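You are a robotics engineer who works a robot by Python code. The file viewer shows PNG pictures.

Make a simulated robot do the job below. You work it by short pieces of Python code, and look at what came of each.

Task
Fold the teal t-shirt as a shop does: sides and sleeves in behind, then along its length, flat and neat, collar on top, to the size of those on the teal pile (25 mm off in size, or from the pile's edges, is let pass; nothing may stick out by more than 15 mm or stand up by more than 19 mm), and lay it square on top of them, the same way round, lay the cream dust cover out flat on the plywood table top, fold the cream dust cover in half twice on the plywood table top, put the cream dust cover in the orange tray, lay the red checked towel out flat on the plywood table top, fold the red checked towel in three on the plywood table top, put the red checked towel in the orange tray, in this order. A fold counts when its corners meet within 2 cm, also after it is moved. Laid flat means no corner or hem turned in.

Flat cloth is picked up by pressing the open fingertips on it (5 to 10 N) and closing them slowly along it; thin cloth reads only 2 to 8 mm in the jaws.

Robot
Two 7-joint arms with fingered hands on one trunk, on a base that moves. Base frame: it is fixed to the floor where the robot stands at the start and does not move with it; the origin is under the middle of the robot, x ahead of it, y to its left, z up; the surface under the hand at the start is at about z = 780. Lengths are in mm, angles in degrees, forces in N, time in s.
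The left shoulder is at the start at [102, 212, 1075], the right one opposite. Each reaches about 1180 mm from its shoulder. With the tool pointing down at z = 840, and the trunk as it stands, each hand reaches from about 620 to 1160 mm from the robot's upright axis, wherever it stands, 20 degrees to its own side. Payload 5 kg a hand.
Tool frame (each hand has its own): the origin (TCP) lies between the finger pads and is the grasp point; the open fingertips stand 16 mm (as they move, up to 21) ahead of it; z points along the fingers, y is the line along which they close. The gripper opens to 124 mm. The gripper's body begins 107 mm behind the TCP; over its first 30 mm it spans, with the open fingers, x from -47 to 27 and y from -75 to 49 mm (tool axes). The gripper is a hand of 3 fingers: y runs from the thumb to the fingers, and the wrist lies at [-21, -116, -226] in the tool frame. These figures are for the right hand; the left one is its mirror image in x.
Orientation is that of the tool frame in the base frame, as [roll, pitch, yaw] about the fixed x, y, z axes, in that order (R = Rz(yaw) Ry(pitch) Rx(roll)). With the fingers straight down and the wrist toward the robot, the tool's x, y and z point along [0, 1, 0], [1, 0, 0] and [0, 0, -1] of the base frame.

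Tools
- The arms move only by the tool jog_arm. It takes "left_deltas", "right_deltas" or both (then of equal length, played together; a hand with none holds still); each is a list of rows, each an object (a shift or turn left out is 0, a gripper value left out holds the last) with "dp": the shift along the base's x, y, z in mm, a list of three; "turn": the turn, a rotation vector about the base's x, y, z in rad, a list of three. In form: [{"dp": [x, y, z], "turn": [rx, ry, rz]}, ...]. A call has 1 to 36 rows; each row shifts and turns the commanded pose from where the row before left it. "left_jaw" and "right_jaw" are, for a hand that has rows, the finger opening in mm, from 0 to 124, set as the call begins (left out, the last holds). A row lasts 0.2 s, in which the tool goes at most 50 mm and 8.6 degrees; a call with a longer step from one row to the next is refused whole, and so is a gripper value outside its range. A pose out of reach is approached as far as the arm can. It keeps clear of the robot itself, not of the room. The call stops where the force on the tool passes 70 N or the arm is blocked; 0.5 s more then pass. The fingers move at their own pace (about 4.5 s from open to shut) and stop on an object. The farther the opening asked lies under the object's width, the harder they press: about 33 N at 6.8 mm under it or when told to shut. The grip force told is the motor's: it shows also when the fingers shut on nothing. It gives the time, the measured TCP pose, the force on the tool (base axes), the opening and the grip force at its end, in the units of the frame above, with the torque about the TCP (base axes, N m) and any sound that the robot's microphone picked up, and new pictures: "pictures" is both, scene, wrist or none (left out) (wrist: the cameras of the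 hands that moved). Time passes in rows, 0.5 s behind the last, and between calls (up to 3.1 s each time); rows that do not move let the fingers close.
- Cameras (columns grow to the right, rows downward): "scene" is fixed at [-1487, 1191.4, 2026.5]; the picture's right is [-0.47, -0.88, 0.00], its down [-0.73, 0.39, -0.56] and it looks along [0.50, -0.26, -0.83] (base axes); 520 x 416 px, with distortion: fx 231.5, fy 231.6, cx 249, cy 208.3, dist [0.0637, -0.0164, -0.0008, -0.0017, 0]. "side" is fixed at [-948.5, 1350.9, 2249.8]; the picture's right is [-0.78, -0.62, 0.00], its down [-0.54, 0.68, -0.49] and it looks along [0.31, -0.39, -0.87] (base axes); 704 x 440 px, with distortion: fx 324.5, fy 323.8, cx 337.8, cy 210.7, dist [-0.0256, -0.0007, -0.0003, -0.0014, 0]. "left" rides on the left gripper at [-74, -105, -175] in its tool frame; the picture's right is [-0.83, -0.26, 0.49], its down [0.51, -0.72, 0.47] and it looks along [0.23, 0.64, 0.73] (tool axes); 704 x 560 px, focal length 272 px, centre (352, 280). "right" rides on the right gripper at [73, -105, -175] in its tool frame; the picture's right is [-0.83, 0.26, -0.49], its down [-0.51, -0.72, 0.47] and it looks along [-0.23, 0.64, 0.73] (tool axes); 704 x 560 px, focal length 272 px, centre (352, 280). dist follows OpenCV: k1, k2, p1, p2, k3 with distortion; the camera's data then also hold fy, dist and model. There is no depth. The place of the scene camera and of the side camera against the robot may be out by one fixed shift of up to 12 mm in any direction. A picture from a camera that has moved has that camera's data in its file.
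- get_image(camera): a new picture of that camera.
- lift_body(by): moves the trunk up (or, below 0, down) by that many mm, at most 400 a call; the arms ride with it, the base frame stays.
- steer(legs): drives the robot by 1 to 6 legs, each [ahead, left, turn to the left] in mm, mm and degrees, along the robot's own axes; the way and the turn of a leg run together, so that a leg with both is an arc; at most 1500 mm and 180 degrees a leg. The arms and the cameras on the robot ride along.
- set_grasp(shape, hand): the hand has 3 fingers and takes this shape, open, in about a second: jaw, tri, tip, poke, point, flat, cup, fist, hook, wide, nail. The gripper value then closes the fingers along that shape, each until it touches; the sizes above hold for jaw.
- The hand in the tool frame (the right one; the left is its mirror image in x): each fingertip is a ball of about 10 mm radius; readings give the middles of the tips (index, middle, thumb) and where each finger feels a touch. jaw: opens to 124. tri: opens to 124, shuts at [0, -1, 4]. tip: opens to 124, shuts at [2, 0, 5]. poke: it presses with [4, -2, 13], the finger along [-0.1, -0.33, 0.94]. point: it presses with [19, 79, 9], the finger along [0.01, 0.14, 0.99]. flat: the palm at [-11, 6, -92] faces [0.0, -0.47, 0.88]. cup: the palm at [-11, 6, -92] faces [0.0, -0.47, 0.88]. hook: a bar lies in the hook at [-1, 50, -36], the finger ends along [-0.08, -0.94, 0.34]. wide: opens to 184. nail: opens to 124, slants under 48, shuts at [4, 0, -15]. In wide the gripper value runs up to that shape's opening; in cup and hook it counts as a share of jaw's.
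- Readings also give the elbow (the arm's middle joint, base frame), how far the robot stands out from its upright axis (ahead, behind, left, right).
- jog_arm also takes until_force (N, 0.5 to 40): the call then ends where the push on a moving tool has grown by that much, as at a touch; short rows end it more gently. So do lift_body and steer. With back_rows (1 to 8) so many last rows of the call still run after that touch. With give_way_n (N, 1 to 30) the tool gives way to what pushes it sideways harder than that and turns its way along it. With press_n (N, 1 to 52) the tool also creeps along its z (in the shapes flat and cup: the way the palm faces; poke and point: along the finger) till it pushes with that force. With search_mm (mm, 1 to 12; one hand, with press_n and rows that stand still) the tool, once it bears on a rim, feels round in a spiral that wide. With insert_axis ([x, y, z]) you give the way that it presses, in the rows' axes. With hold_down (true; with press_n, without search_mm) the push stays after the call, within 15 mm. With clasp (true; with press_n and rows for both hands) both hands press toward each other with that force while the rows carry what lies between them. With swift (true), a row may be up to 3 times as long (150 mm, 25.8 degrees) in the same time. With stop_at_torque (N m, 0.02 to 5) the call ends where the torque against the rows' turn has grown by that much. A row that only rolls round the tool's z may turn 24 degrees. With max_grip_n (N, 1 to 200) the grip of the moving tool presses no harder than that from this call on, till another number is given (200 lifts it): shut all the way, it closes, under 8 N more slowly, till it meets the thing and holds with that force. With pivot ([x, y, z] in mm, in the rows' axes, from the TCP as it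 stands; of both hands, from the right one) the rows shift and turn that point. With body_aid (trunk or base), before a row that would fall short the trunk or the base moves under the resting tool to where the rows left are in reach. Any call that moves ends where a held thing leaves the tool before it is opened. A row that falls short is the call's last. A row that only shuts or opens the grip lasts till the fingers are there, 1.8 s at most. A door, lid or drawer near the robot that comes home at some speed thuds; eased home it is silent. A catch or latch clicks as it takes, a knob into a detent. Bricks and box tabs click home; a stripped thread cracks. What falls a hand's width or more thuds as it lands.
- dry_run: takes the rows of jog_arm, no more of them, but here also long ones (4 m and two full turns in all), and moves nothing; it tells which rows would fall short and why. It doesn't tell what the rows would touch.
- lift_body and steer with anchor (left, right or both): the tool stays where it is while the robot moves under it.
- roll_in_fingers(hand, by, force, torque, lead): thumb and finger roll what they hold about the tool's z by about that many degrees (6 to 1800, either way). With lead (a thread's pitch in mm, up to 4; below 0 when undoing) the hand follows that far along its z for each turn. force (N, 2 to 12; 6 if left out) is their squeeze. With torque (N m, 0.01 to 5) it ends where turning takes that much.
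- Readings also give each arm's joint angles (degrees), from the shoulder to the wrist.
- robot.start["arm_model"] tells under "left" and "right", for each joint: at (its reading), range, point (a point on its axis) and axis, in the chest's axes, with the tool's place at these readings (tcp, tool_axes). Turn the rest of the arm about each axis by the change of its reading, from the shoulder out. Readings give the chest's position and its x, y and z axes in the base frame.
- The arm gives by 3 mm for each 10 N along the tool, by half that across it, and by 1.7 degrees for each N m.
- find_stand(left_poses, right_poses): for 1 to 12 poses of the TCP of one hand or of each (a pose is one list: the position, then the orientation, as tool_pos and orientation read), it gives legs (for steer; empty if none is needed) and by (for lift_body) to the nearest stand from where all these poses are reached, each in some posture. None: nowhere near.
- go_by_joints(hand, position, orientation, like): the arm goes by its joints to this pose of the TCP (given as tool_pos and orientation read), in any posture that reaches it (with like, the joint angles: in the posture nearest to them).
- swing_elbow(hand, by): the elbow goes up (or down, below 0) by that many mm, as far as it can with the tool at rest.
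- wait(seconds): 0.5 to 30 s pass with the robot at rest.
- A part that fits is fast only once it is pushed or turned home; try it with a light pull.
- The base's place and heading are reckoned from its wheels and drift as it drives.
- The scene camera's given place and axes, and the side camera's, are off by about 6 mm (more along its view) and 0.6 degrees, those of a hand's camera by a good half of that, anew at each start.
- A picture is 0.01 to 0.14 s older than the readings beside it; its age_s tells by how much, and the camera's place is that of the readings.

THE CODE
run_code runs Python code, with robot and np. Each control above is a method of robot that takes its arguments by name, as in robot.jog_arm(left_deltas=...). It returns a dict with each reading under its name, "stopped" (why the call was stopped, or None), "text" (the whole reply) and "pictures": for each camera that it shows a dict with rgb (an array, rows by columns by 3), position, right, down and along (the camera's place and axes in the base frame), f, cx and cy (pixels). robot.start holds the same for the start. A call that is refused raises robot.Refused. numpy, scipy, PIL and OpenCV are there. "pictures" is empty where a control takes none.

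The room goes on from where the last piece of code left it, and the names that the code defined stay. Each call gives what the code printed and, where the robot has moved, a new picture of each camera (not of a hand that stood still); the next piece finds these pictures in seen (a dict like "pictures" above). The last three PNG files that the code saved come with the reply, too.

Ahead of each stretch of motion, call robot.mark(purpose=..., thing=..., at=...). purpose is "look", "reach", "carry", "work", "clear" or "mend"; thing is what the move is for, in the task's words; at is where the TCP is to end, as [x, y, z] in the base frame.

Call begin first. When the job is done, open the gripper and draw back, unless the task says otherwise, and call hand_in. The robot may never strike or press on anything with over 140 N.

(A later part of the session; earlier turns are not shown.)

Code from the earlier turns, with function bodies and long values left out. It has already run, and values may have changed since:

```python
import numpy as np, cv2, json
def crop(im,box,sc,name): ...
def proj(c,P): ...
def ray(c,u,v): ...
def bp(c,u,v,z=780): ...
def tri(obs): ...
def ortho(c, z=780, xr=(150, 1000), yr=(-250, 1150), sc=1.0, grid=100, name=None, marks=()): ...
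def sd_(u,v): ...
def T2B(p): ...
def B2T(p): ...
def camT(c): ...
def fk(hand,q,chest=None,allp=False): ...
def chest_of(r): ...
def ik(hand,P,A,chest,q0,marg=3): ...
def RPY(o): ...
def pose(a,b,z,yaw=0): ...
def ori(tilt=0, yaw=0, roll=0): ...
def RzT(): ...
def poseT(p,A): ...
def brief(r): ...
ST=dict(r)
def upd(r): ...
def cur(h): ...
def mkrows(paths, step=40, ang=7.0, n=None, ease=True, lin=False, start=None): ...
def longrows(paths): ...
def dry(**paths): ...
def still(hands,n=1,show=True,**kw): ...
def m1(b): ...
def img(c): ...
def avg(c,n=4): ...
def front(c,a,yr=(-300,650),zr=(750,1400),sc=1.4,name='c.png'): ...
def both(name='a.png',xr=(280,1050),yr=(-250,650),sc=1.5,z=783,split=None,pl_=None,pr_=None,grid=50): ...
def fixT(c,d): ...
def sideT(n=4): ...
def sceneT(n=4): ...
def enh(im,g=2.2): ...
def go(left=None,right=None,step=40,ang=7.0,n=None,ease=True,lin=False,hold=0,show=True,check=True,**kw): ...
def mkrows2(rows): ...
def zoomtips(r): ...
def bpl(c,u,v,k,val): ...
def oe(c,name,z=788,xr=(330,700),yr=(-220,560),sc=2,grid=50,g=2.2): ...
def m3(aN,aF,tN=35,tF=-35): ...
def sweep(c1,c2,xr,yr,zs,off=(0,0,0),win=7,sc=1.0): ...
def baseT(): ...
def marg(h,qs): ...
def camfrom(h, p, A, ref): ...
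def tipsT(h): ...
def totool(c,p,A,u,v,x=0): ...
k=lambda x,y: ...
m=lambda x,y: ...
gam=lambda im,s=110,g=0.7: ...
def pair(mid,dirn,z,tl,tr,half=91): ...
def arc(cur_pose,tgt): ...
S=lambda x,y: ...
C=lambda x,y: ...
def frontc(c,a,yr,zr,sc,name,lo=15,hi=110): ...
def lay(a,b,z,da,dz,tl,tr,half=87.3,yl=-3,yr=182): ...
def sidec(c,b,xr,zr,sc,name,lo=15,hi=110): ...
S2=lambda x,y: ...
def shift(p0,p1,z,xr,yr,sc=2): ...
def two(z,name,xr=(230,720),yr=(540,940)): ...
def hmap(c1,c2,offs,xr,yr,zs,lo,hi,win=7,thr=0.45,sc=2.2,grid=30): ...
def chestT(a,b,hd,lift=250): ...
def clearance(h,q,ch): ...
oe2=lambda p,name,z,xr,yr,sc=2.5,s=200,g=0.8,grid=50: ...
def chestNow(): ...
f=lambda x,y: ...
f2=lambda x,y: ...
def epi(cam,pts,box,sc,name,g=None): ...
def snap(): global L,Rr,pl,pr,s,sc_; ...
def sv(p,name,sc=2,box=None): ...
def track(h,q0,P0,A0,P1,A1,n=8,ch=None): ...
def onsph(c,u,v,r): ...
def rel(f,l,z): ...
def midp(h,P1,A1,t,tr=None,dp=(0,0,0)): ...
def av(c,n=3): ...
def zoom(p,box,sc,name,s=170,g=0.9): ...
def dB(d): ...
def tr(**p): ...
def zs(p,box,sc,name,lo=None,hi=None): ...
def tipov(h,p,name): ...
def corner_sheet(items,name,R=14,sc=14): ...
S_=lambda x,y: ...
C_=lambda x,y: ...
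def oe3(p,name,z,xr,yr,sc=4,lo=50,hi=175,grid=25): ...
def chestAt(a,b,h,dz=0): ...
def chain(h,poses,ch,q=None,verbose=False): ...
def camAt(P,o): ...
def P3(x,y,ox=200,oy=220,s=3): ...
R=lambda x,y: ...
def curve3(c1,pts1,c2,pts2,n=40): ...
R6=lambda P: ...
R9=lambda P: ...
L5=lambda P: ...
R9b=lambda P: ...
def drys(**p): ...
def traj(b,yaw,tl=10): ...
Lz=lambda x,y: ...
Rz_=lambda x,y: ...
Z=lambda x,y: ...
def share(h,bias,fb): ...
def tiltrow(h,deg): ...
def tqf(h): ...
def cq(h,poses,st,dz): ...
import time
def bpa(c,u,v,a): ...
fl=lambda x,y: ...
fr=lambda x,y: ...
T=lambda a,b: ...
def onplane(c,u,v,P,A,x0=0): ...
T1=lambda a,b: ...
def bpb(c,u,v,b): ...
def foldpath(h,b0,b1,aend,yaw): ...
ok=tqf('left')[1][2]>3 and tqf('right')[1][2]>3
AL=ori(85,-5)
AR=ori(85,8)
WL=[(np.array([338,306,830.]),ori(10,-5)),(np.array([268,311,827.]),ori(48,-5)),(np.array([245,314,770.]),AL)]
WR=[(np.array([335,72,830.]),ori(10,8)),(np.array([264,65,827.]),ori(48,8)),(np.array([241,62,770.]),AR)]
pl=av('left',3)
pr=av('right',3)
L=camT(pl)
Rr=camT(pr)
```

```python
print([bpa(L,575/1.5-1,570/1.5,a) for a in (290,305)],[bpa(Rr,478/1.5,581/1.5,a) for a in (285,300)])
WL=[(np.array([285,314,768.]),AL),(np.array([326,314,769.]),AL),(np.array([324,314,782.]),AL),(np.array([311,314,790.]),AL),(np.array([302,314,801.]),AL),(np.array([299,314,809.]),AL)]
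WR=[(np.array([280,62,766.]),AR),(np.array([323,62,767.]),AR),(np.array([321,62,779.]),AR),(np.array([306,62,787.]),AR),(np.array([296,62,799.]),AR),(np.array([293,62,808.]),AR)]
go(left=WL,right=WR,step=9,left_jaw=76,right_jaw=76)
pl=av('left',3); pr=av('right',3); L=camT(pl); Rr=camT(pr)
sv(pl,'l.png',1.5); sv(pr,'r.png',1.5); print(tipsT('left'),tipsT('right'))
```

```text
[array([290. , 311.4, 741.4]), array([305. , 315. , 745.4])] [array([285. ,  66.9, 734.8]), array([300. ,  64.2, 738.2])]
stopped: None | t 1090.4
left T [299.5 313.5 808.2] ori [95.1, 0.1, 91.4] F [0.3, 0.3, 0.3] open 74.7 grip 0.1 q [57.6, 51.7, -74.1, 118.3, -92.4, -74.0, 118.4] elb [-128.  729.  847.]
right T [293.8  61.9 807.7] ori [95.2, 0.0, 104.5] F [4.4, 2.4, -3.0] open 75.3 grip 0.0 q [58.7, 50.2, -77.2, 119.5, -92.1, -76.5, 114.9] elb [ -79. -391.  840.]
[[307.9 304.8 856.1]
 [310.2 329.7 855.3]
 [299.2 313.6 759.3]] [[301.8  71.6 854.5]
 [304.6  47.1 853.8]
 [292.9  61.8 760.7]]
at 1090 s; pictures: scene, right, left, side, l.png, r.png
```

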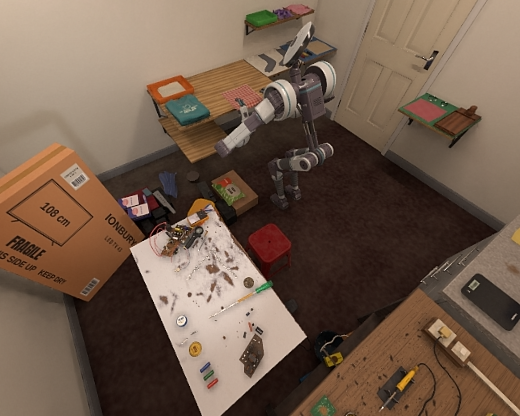

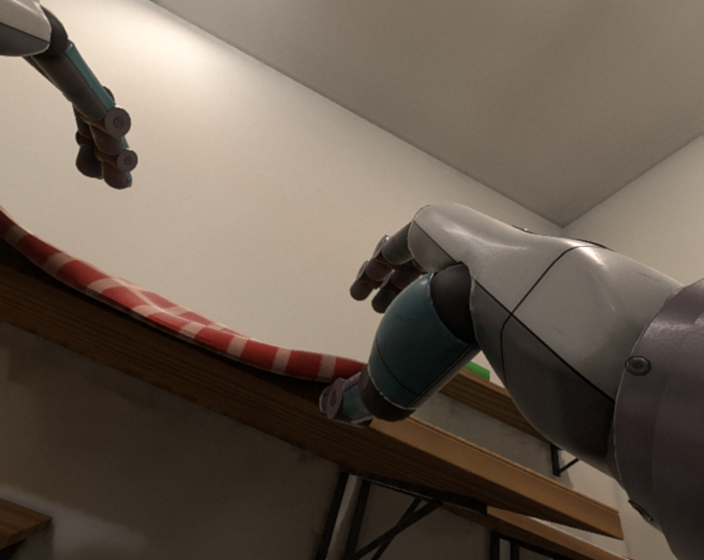

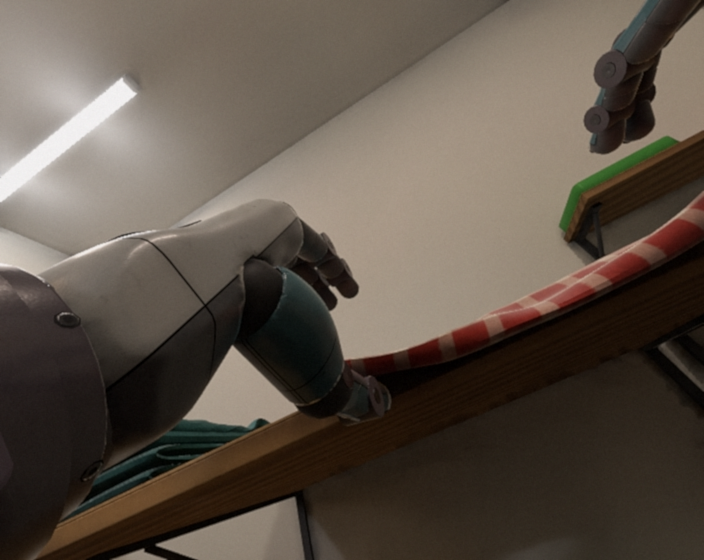

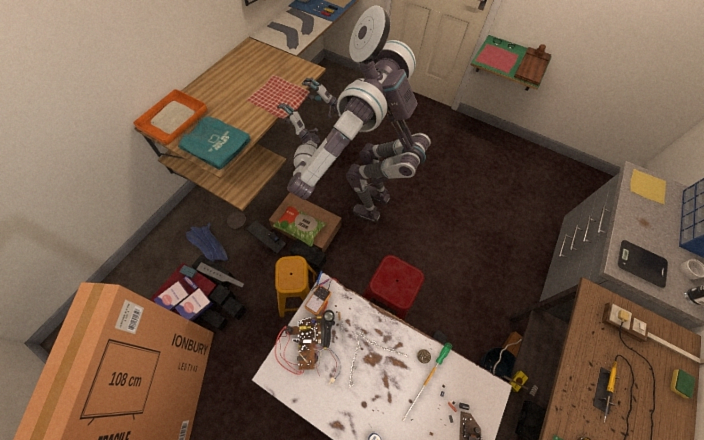

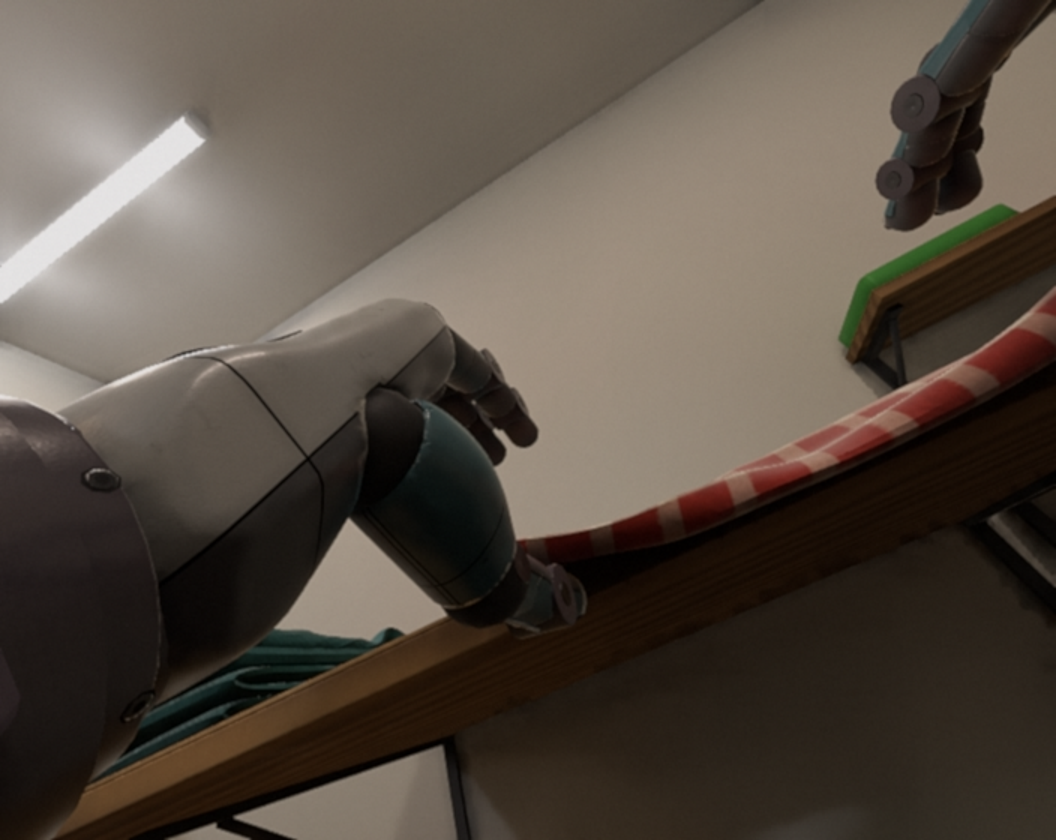

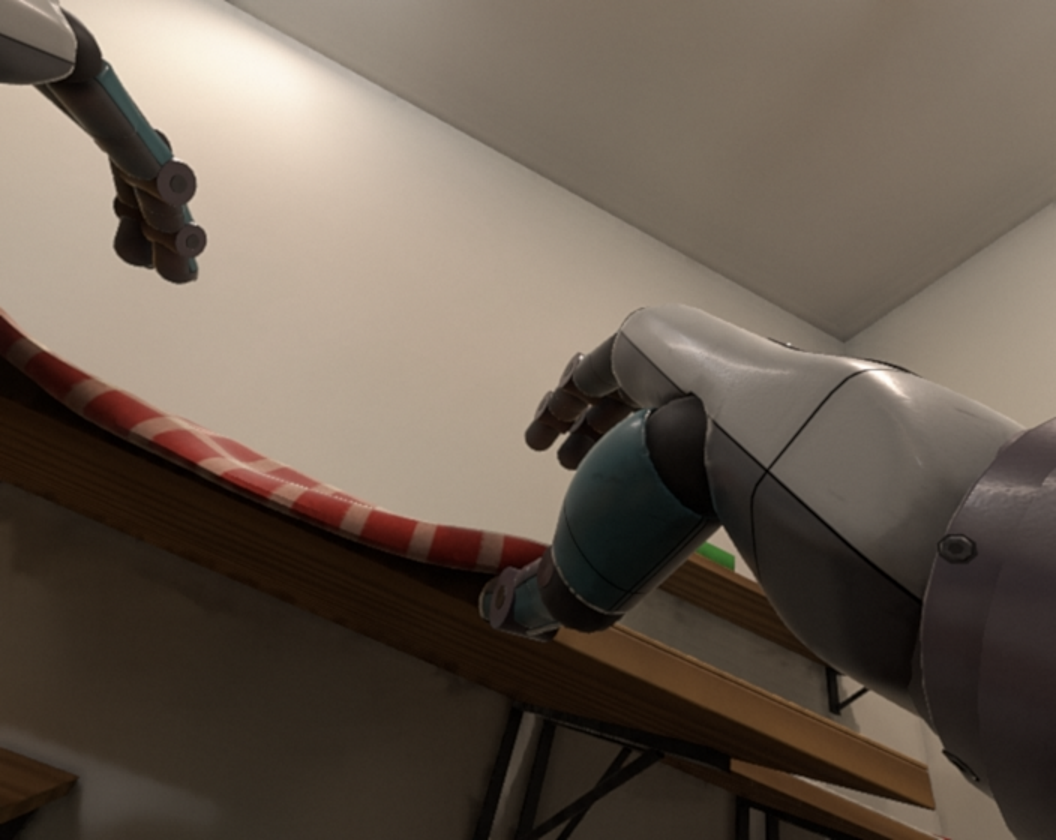

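```python
rl=[{'dp':dB([-0.1,0,-18/12])}]*12+[{'dp':[0,0,0]}]*5
r=upd(robot.jog_arm(left_deltas=rl,right_deltas=rl,left_jaw=0,right_jaw=0)); brief(r)
robot.mark(purpose='work',thing='red checked towel',at=list(map(float,T2B(np.array([552,58,818.])))))
def foldpath2(h,b0,b1,yaw):
    P0=cur(h)[0]
    return [(np.array([P0[0]+4,b0,817.]),ori(72,yaw)),(np.array([P0[0]+50,b0+(b1-b0)*.2,868.]),ori(36,yaw)),(np.array([P0[0]+130,b0+(b1-b0)*.6,888.]),ori(0,yaw)),(np.array([515,b1,850.]),ori(-32,yaw))]
WL=foldpath2('left',313.5,309,-4); WR=foldpath2('right',62,56.5,6)
if min(float(ST[h+'_grasp_force']) for h in ('left','right'))>25:
    go(left=WL,right=WR,step=16,ang=5)
    pl=av('left',3); pr=av('right',3); L=camT(pl); Rr=camT(pr)
    oe3(pl,'ol.png',785,(350,650),(-10,410),sc=2.4,lo=0,hi=200,grid=25)
    oe3(pr,'or.png',785,(350,650),(-10,410),sc=2.4,lo=0,hi=200,grid=25)
```

```text
stopped: None | t 1093.9
left T [298.1 313.7 790.9] ori [95.0, 0.1, 91.4] F [0.5, -0.1, 0.2] open 0.0 grip 32.8 q [57.8, 51.1, -75.6, 116.3, -93.5, -75.2, 119.8] elb [-126.  726.  842.]
right T [292.3  62.1 789.8] ori [95.1, 0.0, 104.5] F [4.2, 2.4, -3.1] open 0.0 grip 33.1 q [57.9, 49.4, -77.5, 117.4, -93.5, -77.1, 116.3] elb [ -83. -387.  833.]
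stopped: None | t 1100.0
left T [514.8 307.1 850.6] ori [-147.8, 0.7, 92.2] F [0.8, -3.3, 0.6] open 0.0 grip 33.4 q [107.5, 25.7, -64.8, 69.8, 67.8, -96.8, 32.5] elb [ 170.  564. 1029.]
right T [514.8  57.8 851.2] ori [-148.1, -0.4, 102.7] F [0.4, 3.8, 1.4] open 0.0 grip 33.0 q [105.1, 26.5, -61.1, 72.5, 64.9, -99.1, 34.2] elb [ 191. -222. 1014.]
at 1100 s; pictures: scene, right, left, side, ol.png, or.png
```

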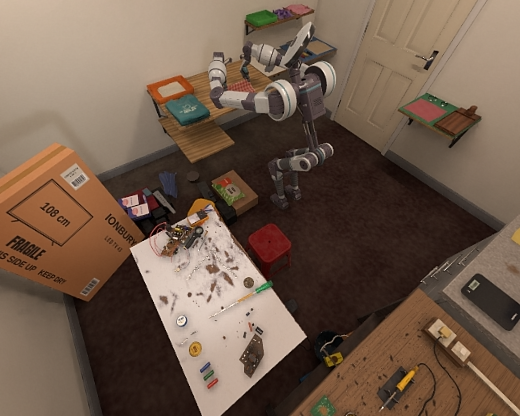

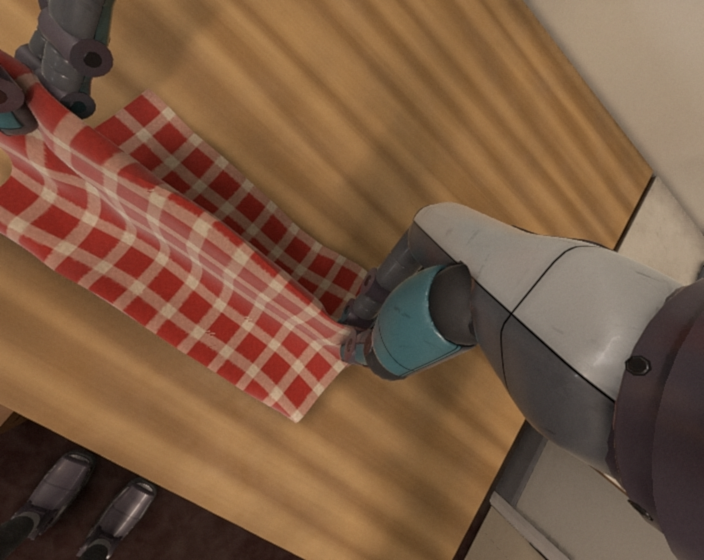

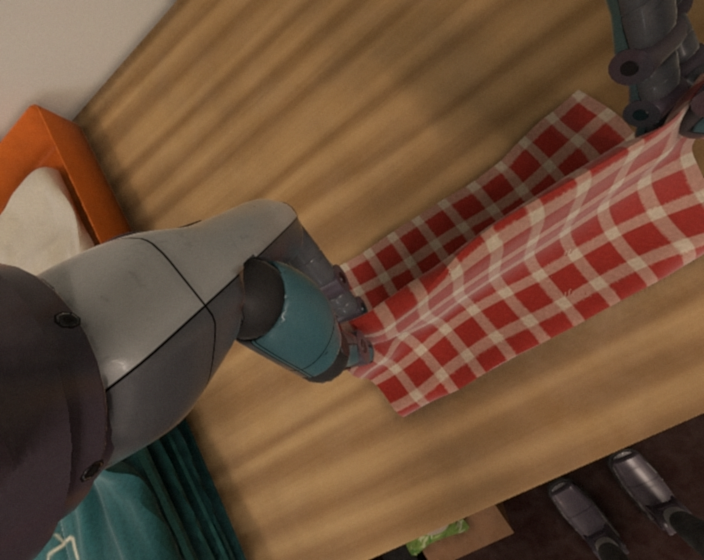

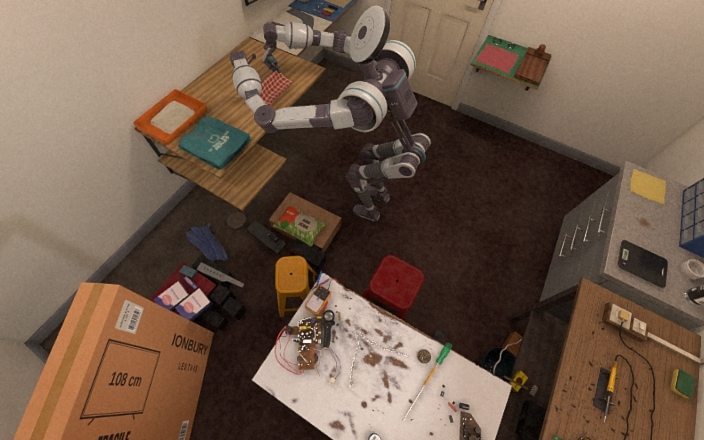

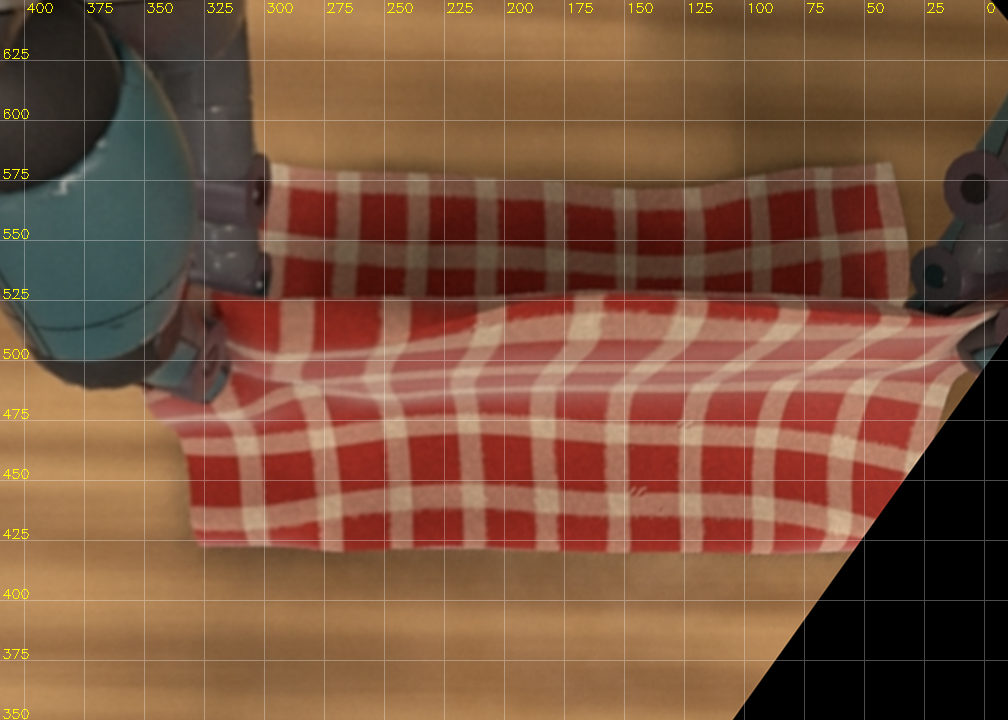

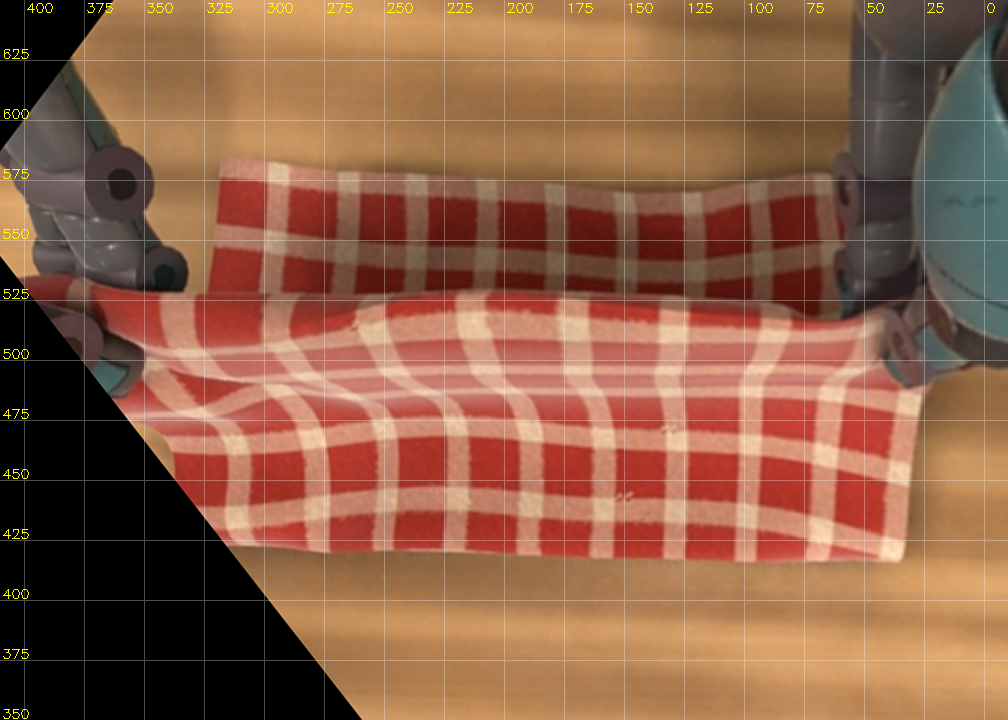

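```python
AL=ori(-32,-3); AR=ori(-32,5)
go(left=[(np.array([544,303,820.]),AL)],right=[(np.array([547,54,820.]),AR)],step=7,ang=4)
pl=av('left',3); pr=av('right',3); L=camT(pl); Rr=camT(pr)
oe3(pl,'ol.png',788,(380,630),(10,370),sc=3,lo=0,hi=200,grid=25)
oe3(pr,'or.png',788,(380,630),(10,370),sc=3,lo=0,hi=200,grid=25)
```

```text
stopped: None | t 1102.3
left T [544.8 303.7 819.8] ori [-148.1, -0.1, 93.3] F [0.6, -2.6, 0.5] open 0.0 grip 33.1 q [107.9, 22.2, -67.0, 61.9, 66.4, -93.2, 30.0] elb [ 181.  536. 1027.]
right T [547.4  54.8 819.5] ori [-147.7, 0.1, 101.2] F [0.4, 3.1, 1.4] open 0.0 grip 32.8 q [105.2, 23.2, -61.9, 63.7, 62.9, -96.0, 30.9] elb [ 200. -196. 1010.]
at 1103 s; pictures: scene, right, left, side, ol.png, or.png
```

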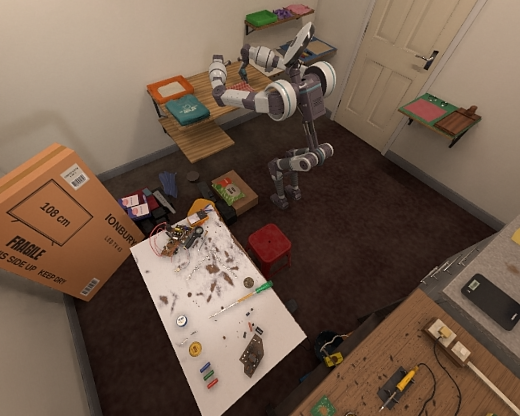

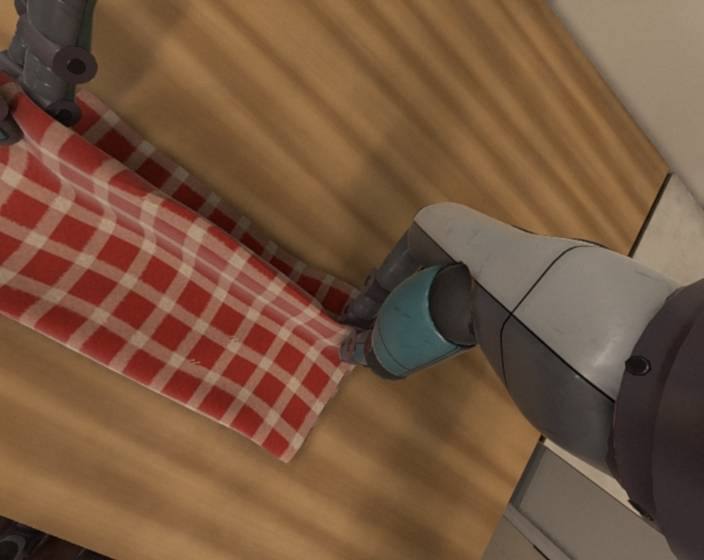

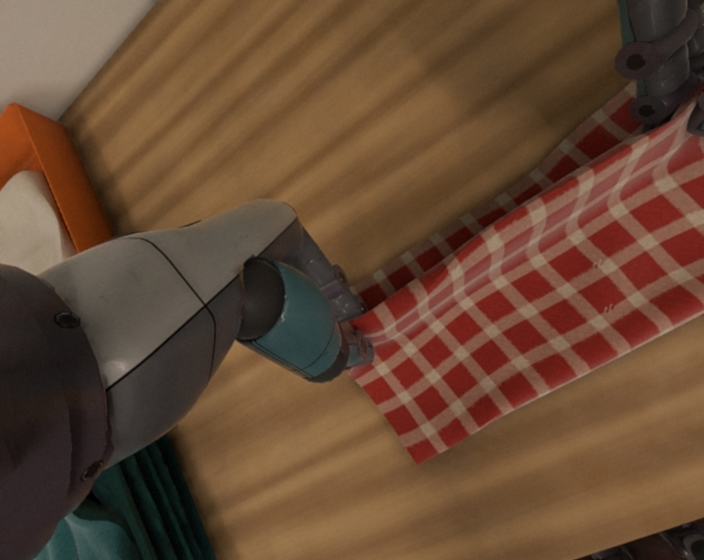

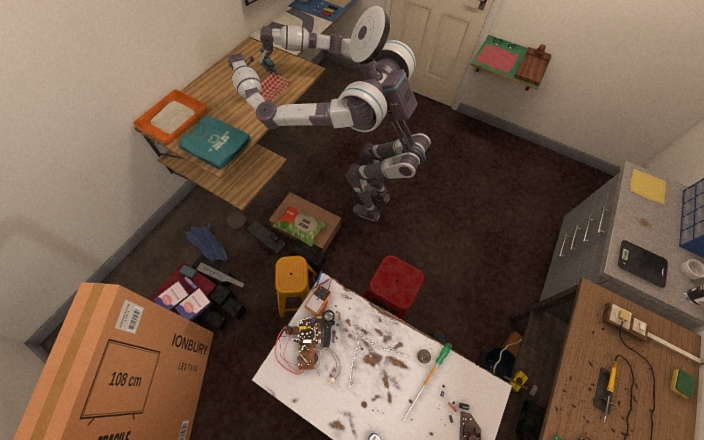

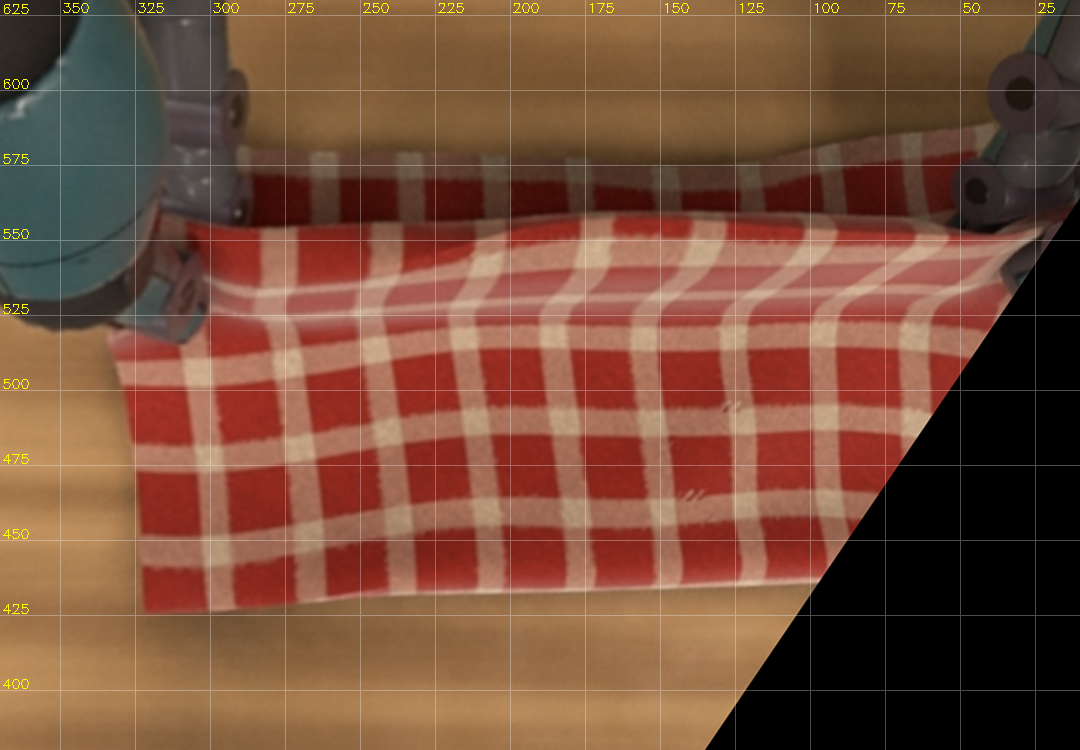

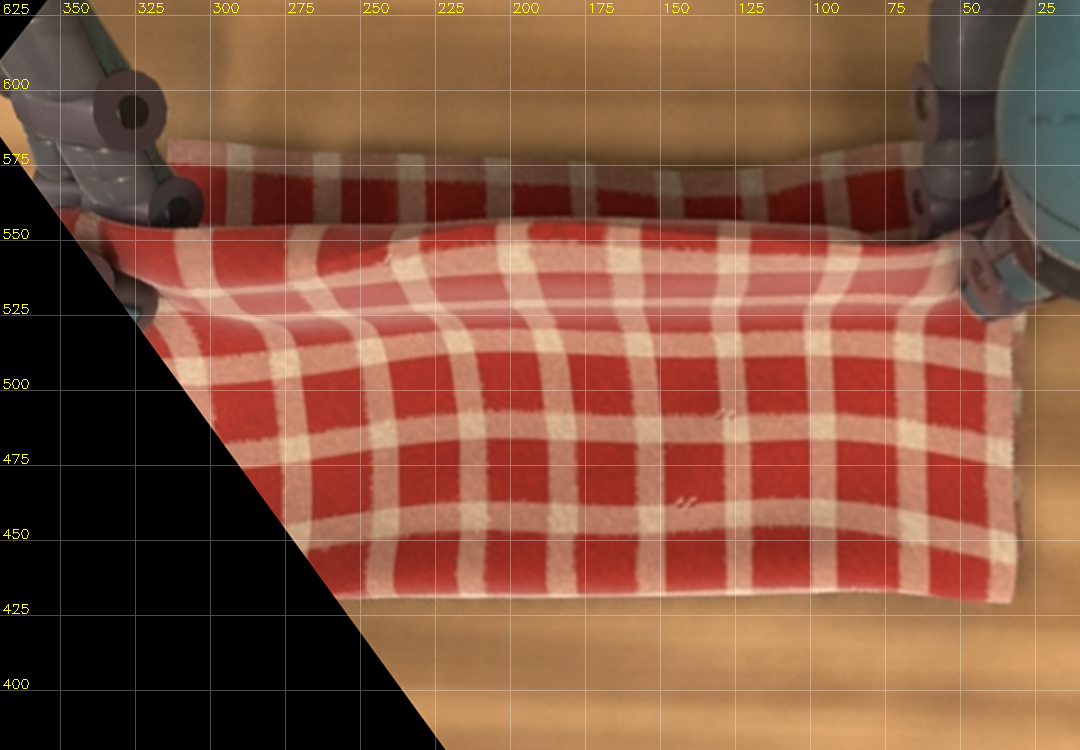

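```python
go(left=[(np.array([551,301,819.]),AL)],right=[(np.array([555,54,819.]),AR)],step=3,ang=4)
robot.mark(purpose='clear',thing='red checked towel',at=list(map(float,T2B(np.array([520,70,900.])))))
r=upd(robot.jog_arm(left_deltas=[{'dp':[0,0,0]}]*3+[{'dp':dB([1.5,0,0])}]*3,right_deltas=[{'dp':[0,0,0]}]*3+[{'dp':dB([1.5,0,0])}]*3,left_jaw=30,right_jaw=30))
WL=[(np.array([580,301,821.]),AL),(np.array([602,301,832.]),AL),(np.array([585,303,890.]),ori(-20,-3)),(np.array([510,305,905.]),ori(-10,-4))]
WR=[(np.array([584,54,821.]),AR),(np.array([606,54,832.]),AR),(np.array([589,56,890.]),ori(-20,5)),(np.array([514,55,905.]),ori(-10,6))]
go(left=WL,right=WR,step=13,left_jaw=30,right_jaw=30)
pl=av('left',3); pr=av('right',3); L=camT(pl); Rr=camT(pr)
oe3(pl,'ol.png',788,(380,630),(10,370),sc=3,lo=0,hi=200,grid=25)
oe3(pr,'or.png',788,(380,630),(10,370),sc=3,lo=0,hi=200,grid=25)
```

```text
stopped: None | t 1103.8
left T [550.3 300.7 819.3] ori [-148.0, -0.3, 93.3] F [0.6, -2.0, 0.5] open 0.0 grip 33.3 q [108.3, 21.2, -67.1, 60.2, 66.1, -93.0, 29.4] elb [ 184.  529. 1029.]
right T [554.4  52.8 819.4] ori [-148.0, 0.2, 101.2] F [0.4, 2.2, 1.5] open 0.0 grip 33.1 q [105.5, 22.7, -61.9, 62.2, 62.5, -95.5, 29.9] elb [ 201. -191. 1012.]
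stopped: None | t 1109.9
left T [510.3 305.  905.2] ori [-170.1, 0.0, 92.6] F [0.6, 0.6, 0.7] open 31.2 grip 0.0 q [106.9, 35.1, -64.4, 91.6, 57.2, -86.3, 43.8] elb [ 132.  633. 1036.]
right T [514.   54.  904.2] ori [-170.5, -0.1, 102.2] F [0.6, -0.3, 1.0] open 31.8 grip 0.0 q [103.5, 35.5, -59.8, 93.2, 54.3, -88.9, 43.9] elb [ 157. -291. 1016.]
at 1110 s; pictures: scene, right, left, side, ol.png, or.png
```

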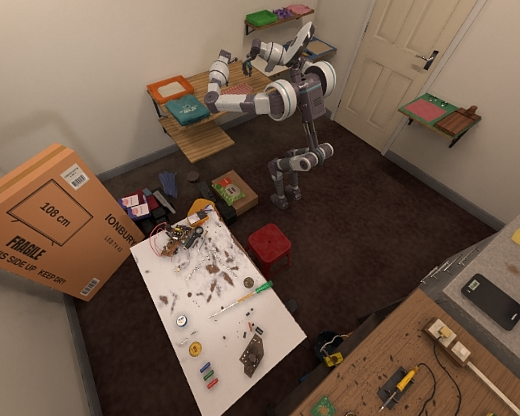

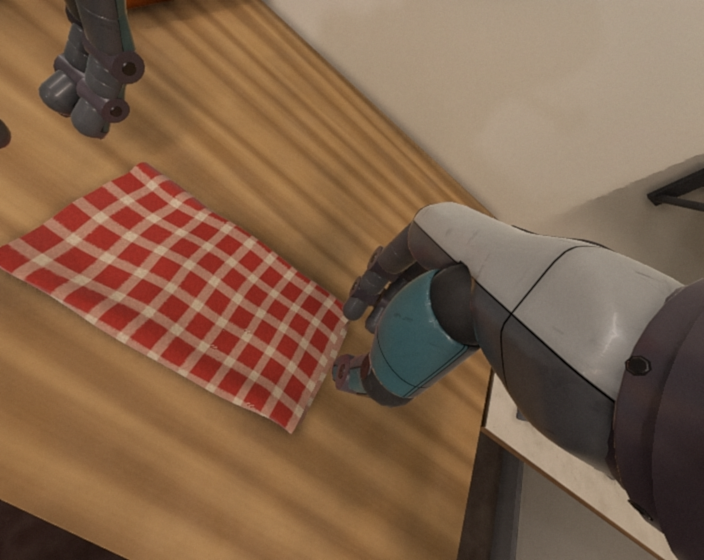

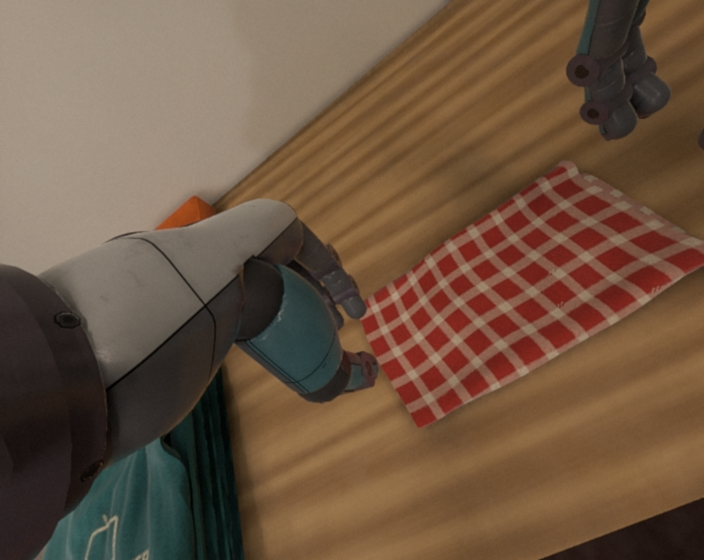

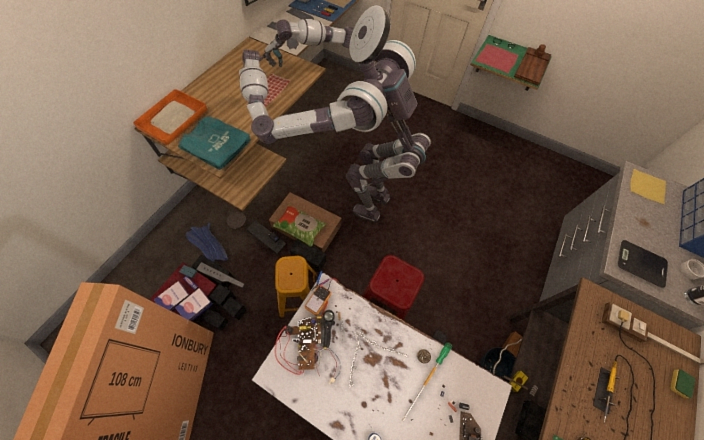

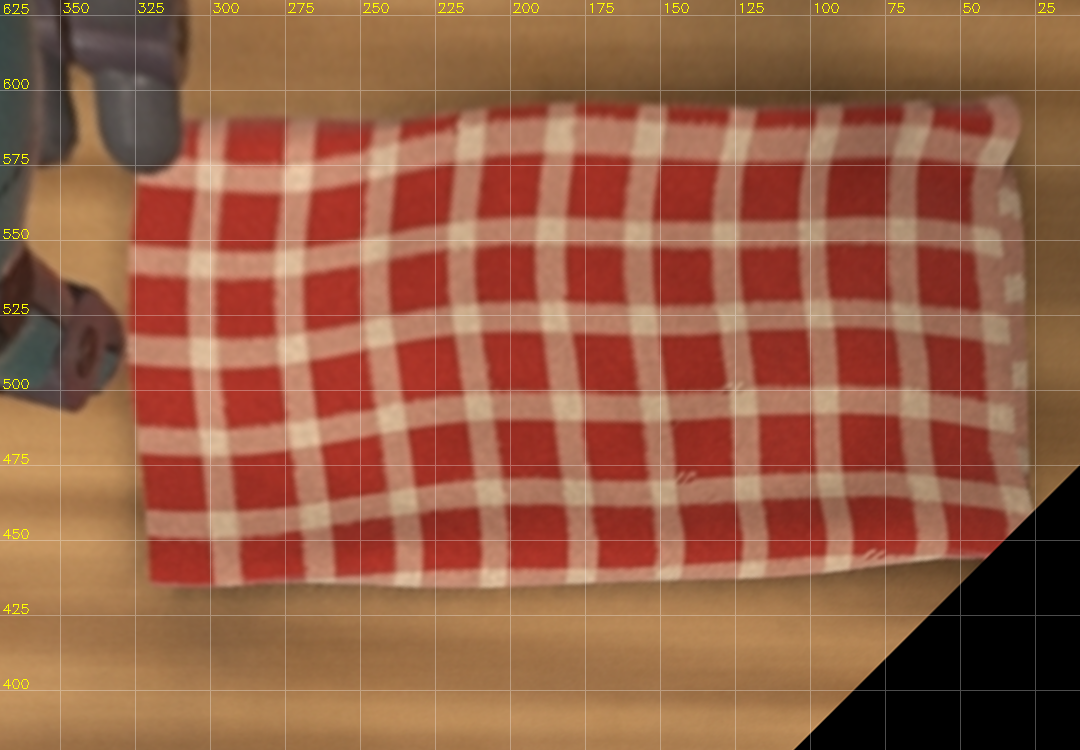

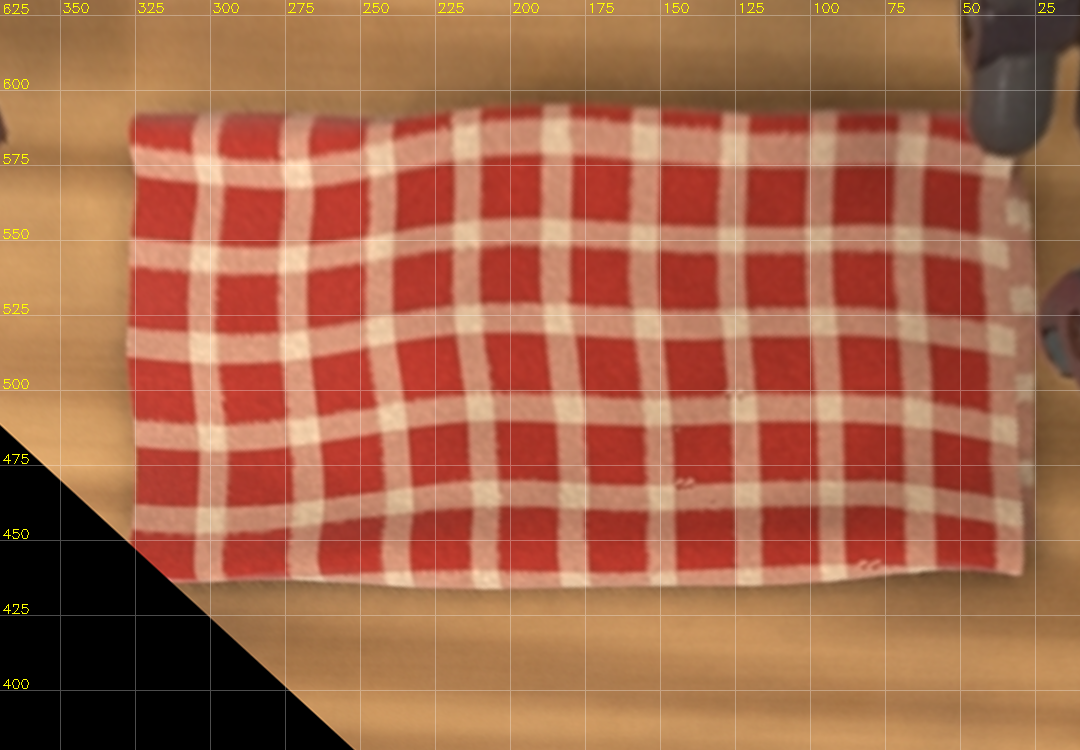

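```python
print(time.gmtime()[3:6])
robot.mark(purpose='reach',thing='red checked towel',at=list(map(float,T2B(np.array([516,66,800.])))))
AL=ori(4,-4); AR=ori(4,6)
go(left=[(np.array([512,290,835.]),AL),(np.array([512,288,804.]),AL)],right=[(np.array([516,65,835.]),AR),(np.array([516,66,804.]),AR)],step=20,left_jaw=14,right_jaw=14,show=False)
still(['left','right'],6,press_n=4.5,left_jaw=14,right_jaw=14); print(tipsT('left'),tipsT('right'))
ok=tqf('left')[1][2]>3 and tqf('right')[1][2]>3
if ok:
    robot.mark(purpose='carry',thing='red checked towel',at=list(map(float,T2B(np.array([343,66,800.])))))
    xs=np.array([2,4,7]+[9.]*14+[7,4,2.]); xs/=xs.sum()
    r=upd(robot.jog_arm(left_deltas=[{'dp':dB([-165*x,0,0])} for x in xs],right_deltas=[{'dp':dB([-173*x,0,0])} for x in xs],press_n=4.5,left_jaw=14,right_jaw=14)); brief(r)
    pl=av('left',3); pr=av('right',3); L=camT(pl); Rr=camT(pr)
    oe3(pl,'ol.png',787,(250,480),(0,370),sc=2.8,lo=0,hi=200,grid=25)
    oe3(pr,'or.png',787,(250,480),(0,370),sc=2.8,lo=0,hi=200,grid=25)
```

```text
(20, 44, 26)
stopped: None | t 1113.7
left T [511.8 288.4 798.7] ori [176.5, 0.2, 92.3] F [1.2, 0.3, 3.8] open 13.8 grip 0.0 q [96.3, 37.8, -67.3, 98.7, 38.5, -71.5, 52.2] elb [ 95. 651. 968.]
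right T [515.7  66.9 798.5] ori [176.3, 0.1, 102.3] F [-0.1, -0.5, 3.6] open 15.3 grip 0.0 q [92.9, 38.3, -62.9, 100.0, 36.2, -73.9, 51.6] elb [ 117. -311.  950.]
[[528.5 278.1 795.2]
 [530.1 303.4 795. ]
 [495.  290.2 793.4]] [[532.2  78.1 794.3]
 [535.   55.  794.6]
 [497.8  65.6 794.5]]
stopped: None | t 1118.2
left T [347.6 288.2 798.7] ori [176.4, 0.1, 92.3] F [1.9, 0.7, 4.9] open 15.3 grip 0.1 q [88.0, 47.3, -65.2, 124.3, 32.9, -81.7, 63.2] elb [ 24. 711. 948.]
right T [343.9  67.5 799. ] ori [176.3, -0.2, 102.2] F [2.3, 0.0, 7.5] open 12.9 grip 0.0 q [83.8, 46.7, -60.8, 126.2, 30.8, -85.2, 63.2] elb [  52. -369.  927.]
at 1119 s; pictures: scene, right, left, side, ol.png, or.png
```

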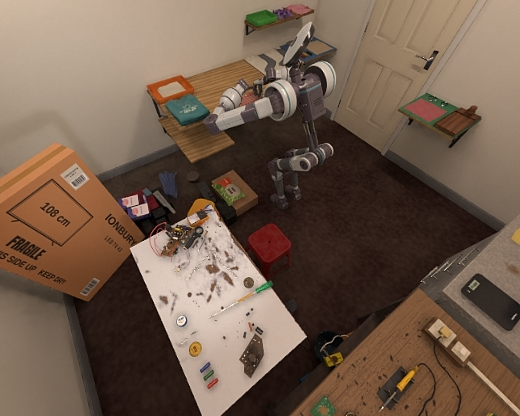

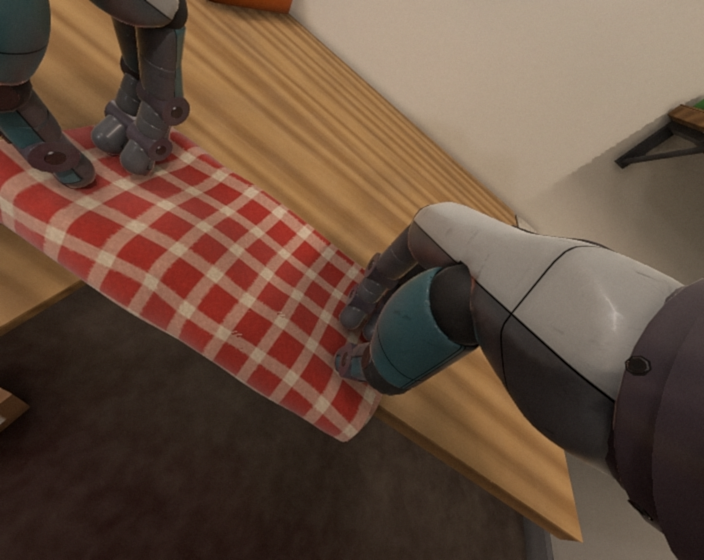

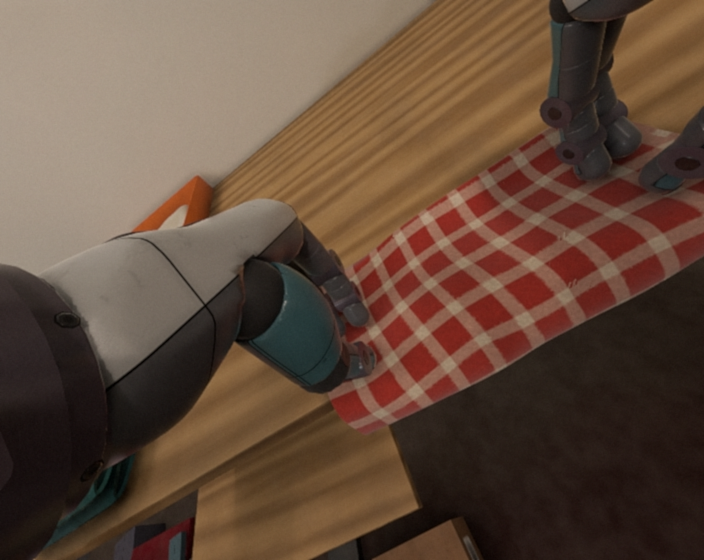

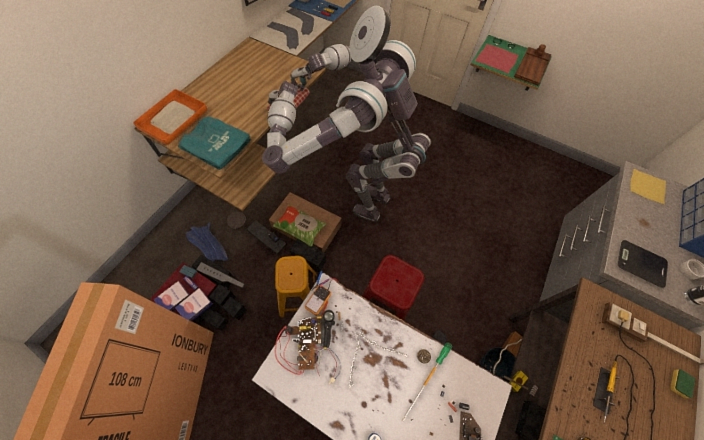

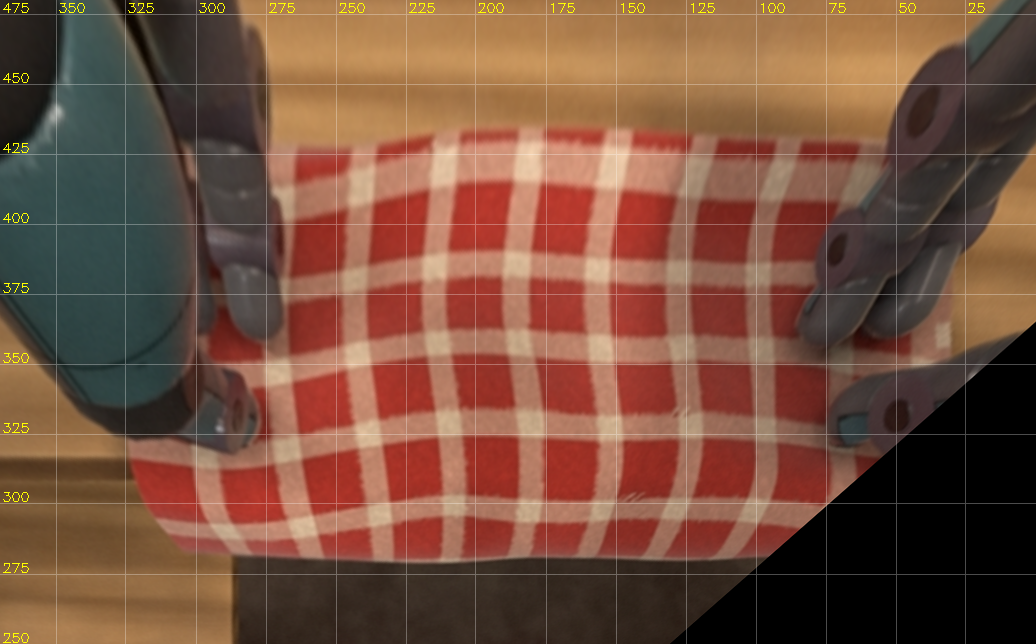

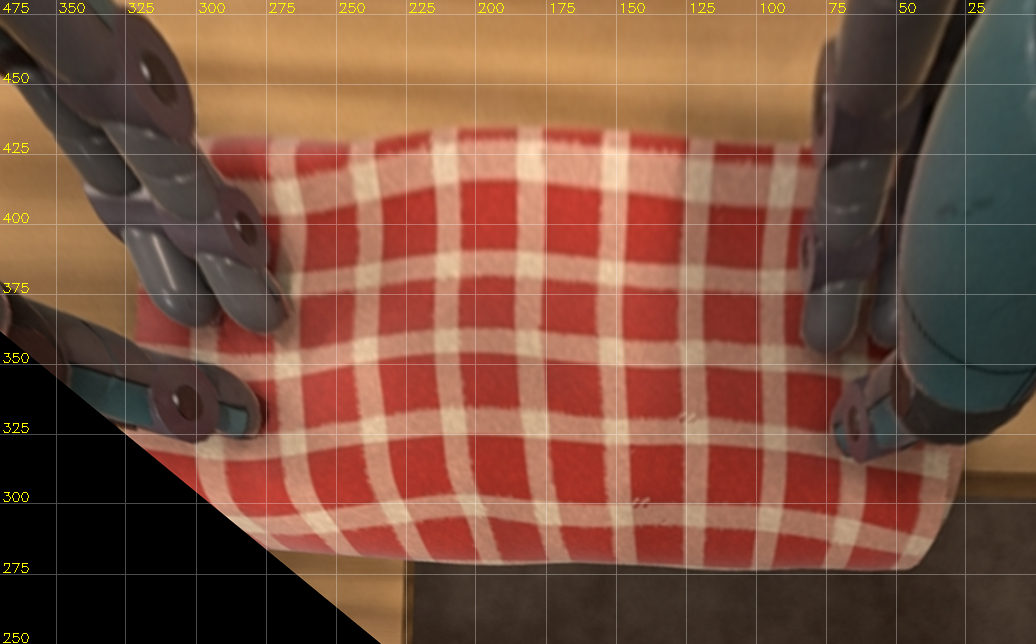

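```python
robot.mark(purpose='reach',thing='red checked towel',at=list(map(float,T2B(np.array([293,64,790.])))))
AL=ori(85,-5); AR=ori(85,12)
WR=[(np.array([336,67,832.]),ori(8,8)),(np.array([262,65,828.]),ori(48,10)),(np.array([238,64,766.]),AR)]
go(right=[(cur('right')[0]+[-1,0,14],cur('right')[1])],n=2,ease=False,show=False,right_jaw=14)
go(right=WR,step=30,right_jaw=84)
pl=av('left',3); pr=av('right',3); L=camT(pl); Rr=camT(pr)
sv(pl,'l.png',1.5); sv(pr,'r.png',1.5); print(tipsT('right'))
```

```text
stopped: None | t 1123.4
left T [347.1 288.1 798.4] ori [176.5, 0.1, 92.3] F [-0.5, 0.2, 5.4] open 15.0 grip 0.1 q [88.0, 47.3, -65.3, 124.3, 32.9, -81.7, 63.1] elb [ 24. 711. 948.]
right T [237.2  64.  766.3] ori [94.8, 0.0, 108.2] F [4.3, 2.5, -3.1] open 85.2 grip 0.1 q [49.6, 50.6, -74.9, 118.2, -101.7, -75.6, 120.2] elb [-128. -396.  824.]
[[244.7  73.9 818.3]
 [249.7  50.4 816.7]
 [236.4  62.8 713.7]]
at 1123 s; pictures: scene, right, side, l.png, r.png
```

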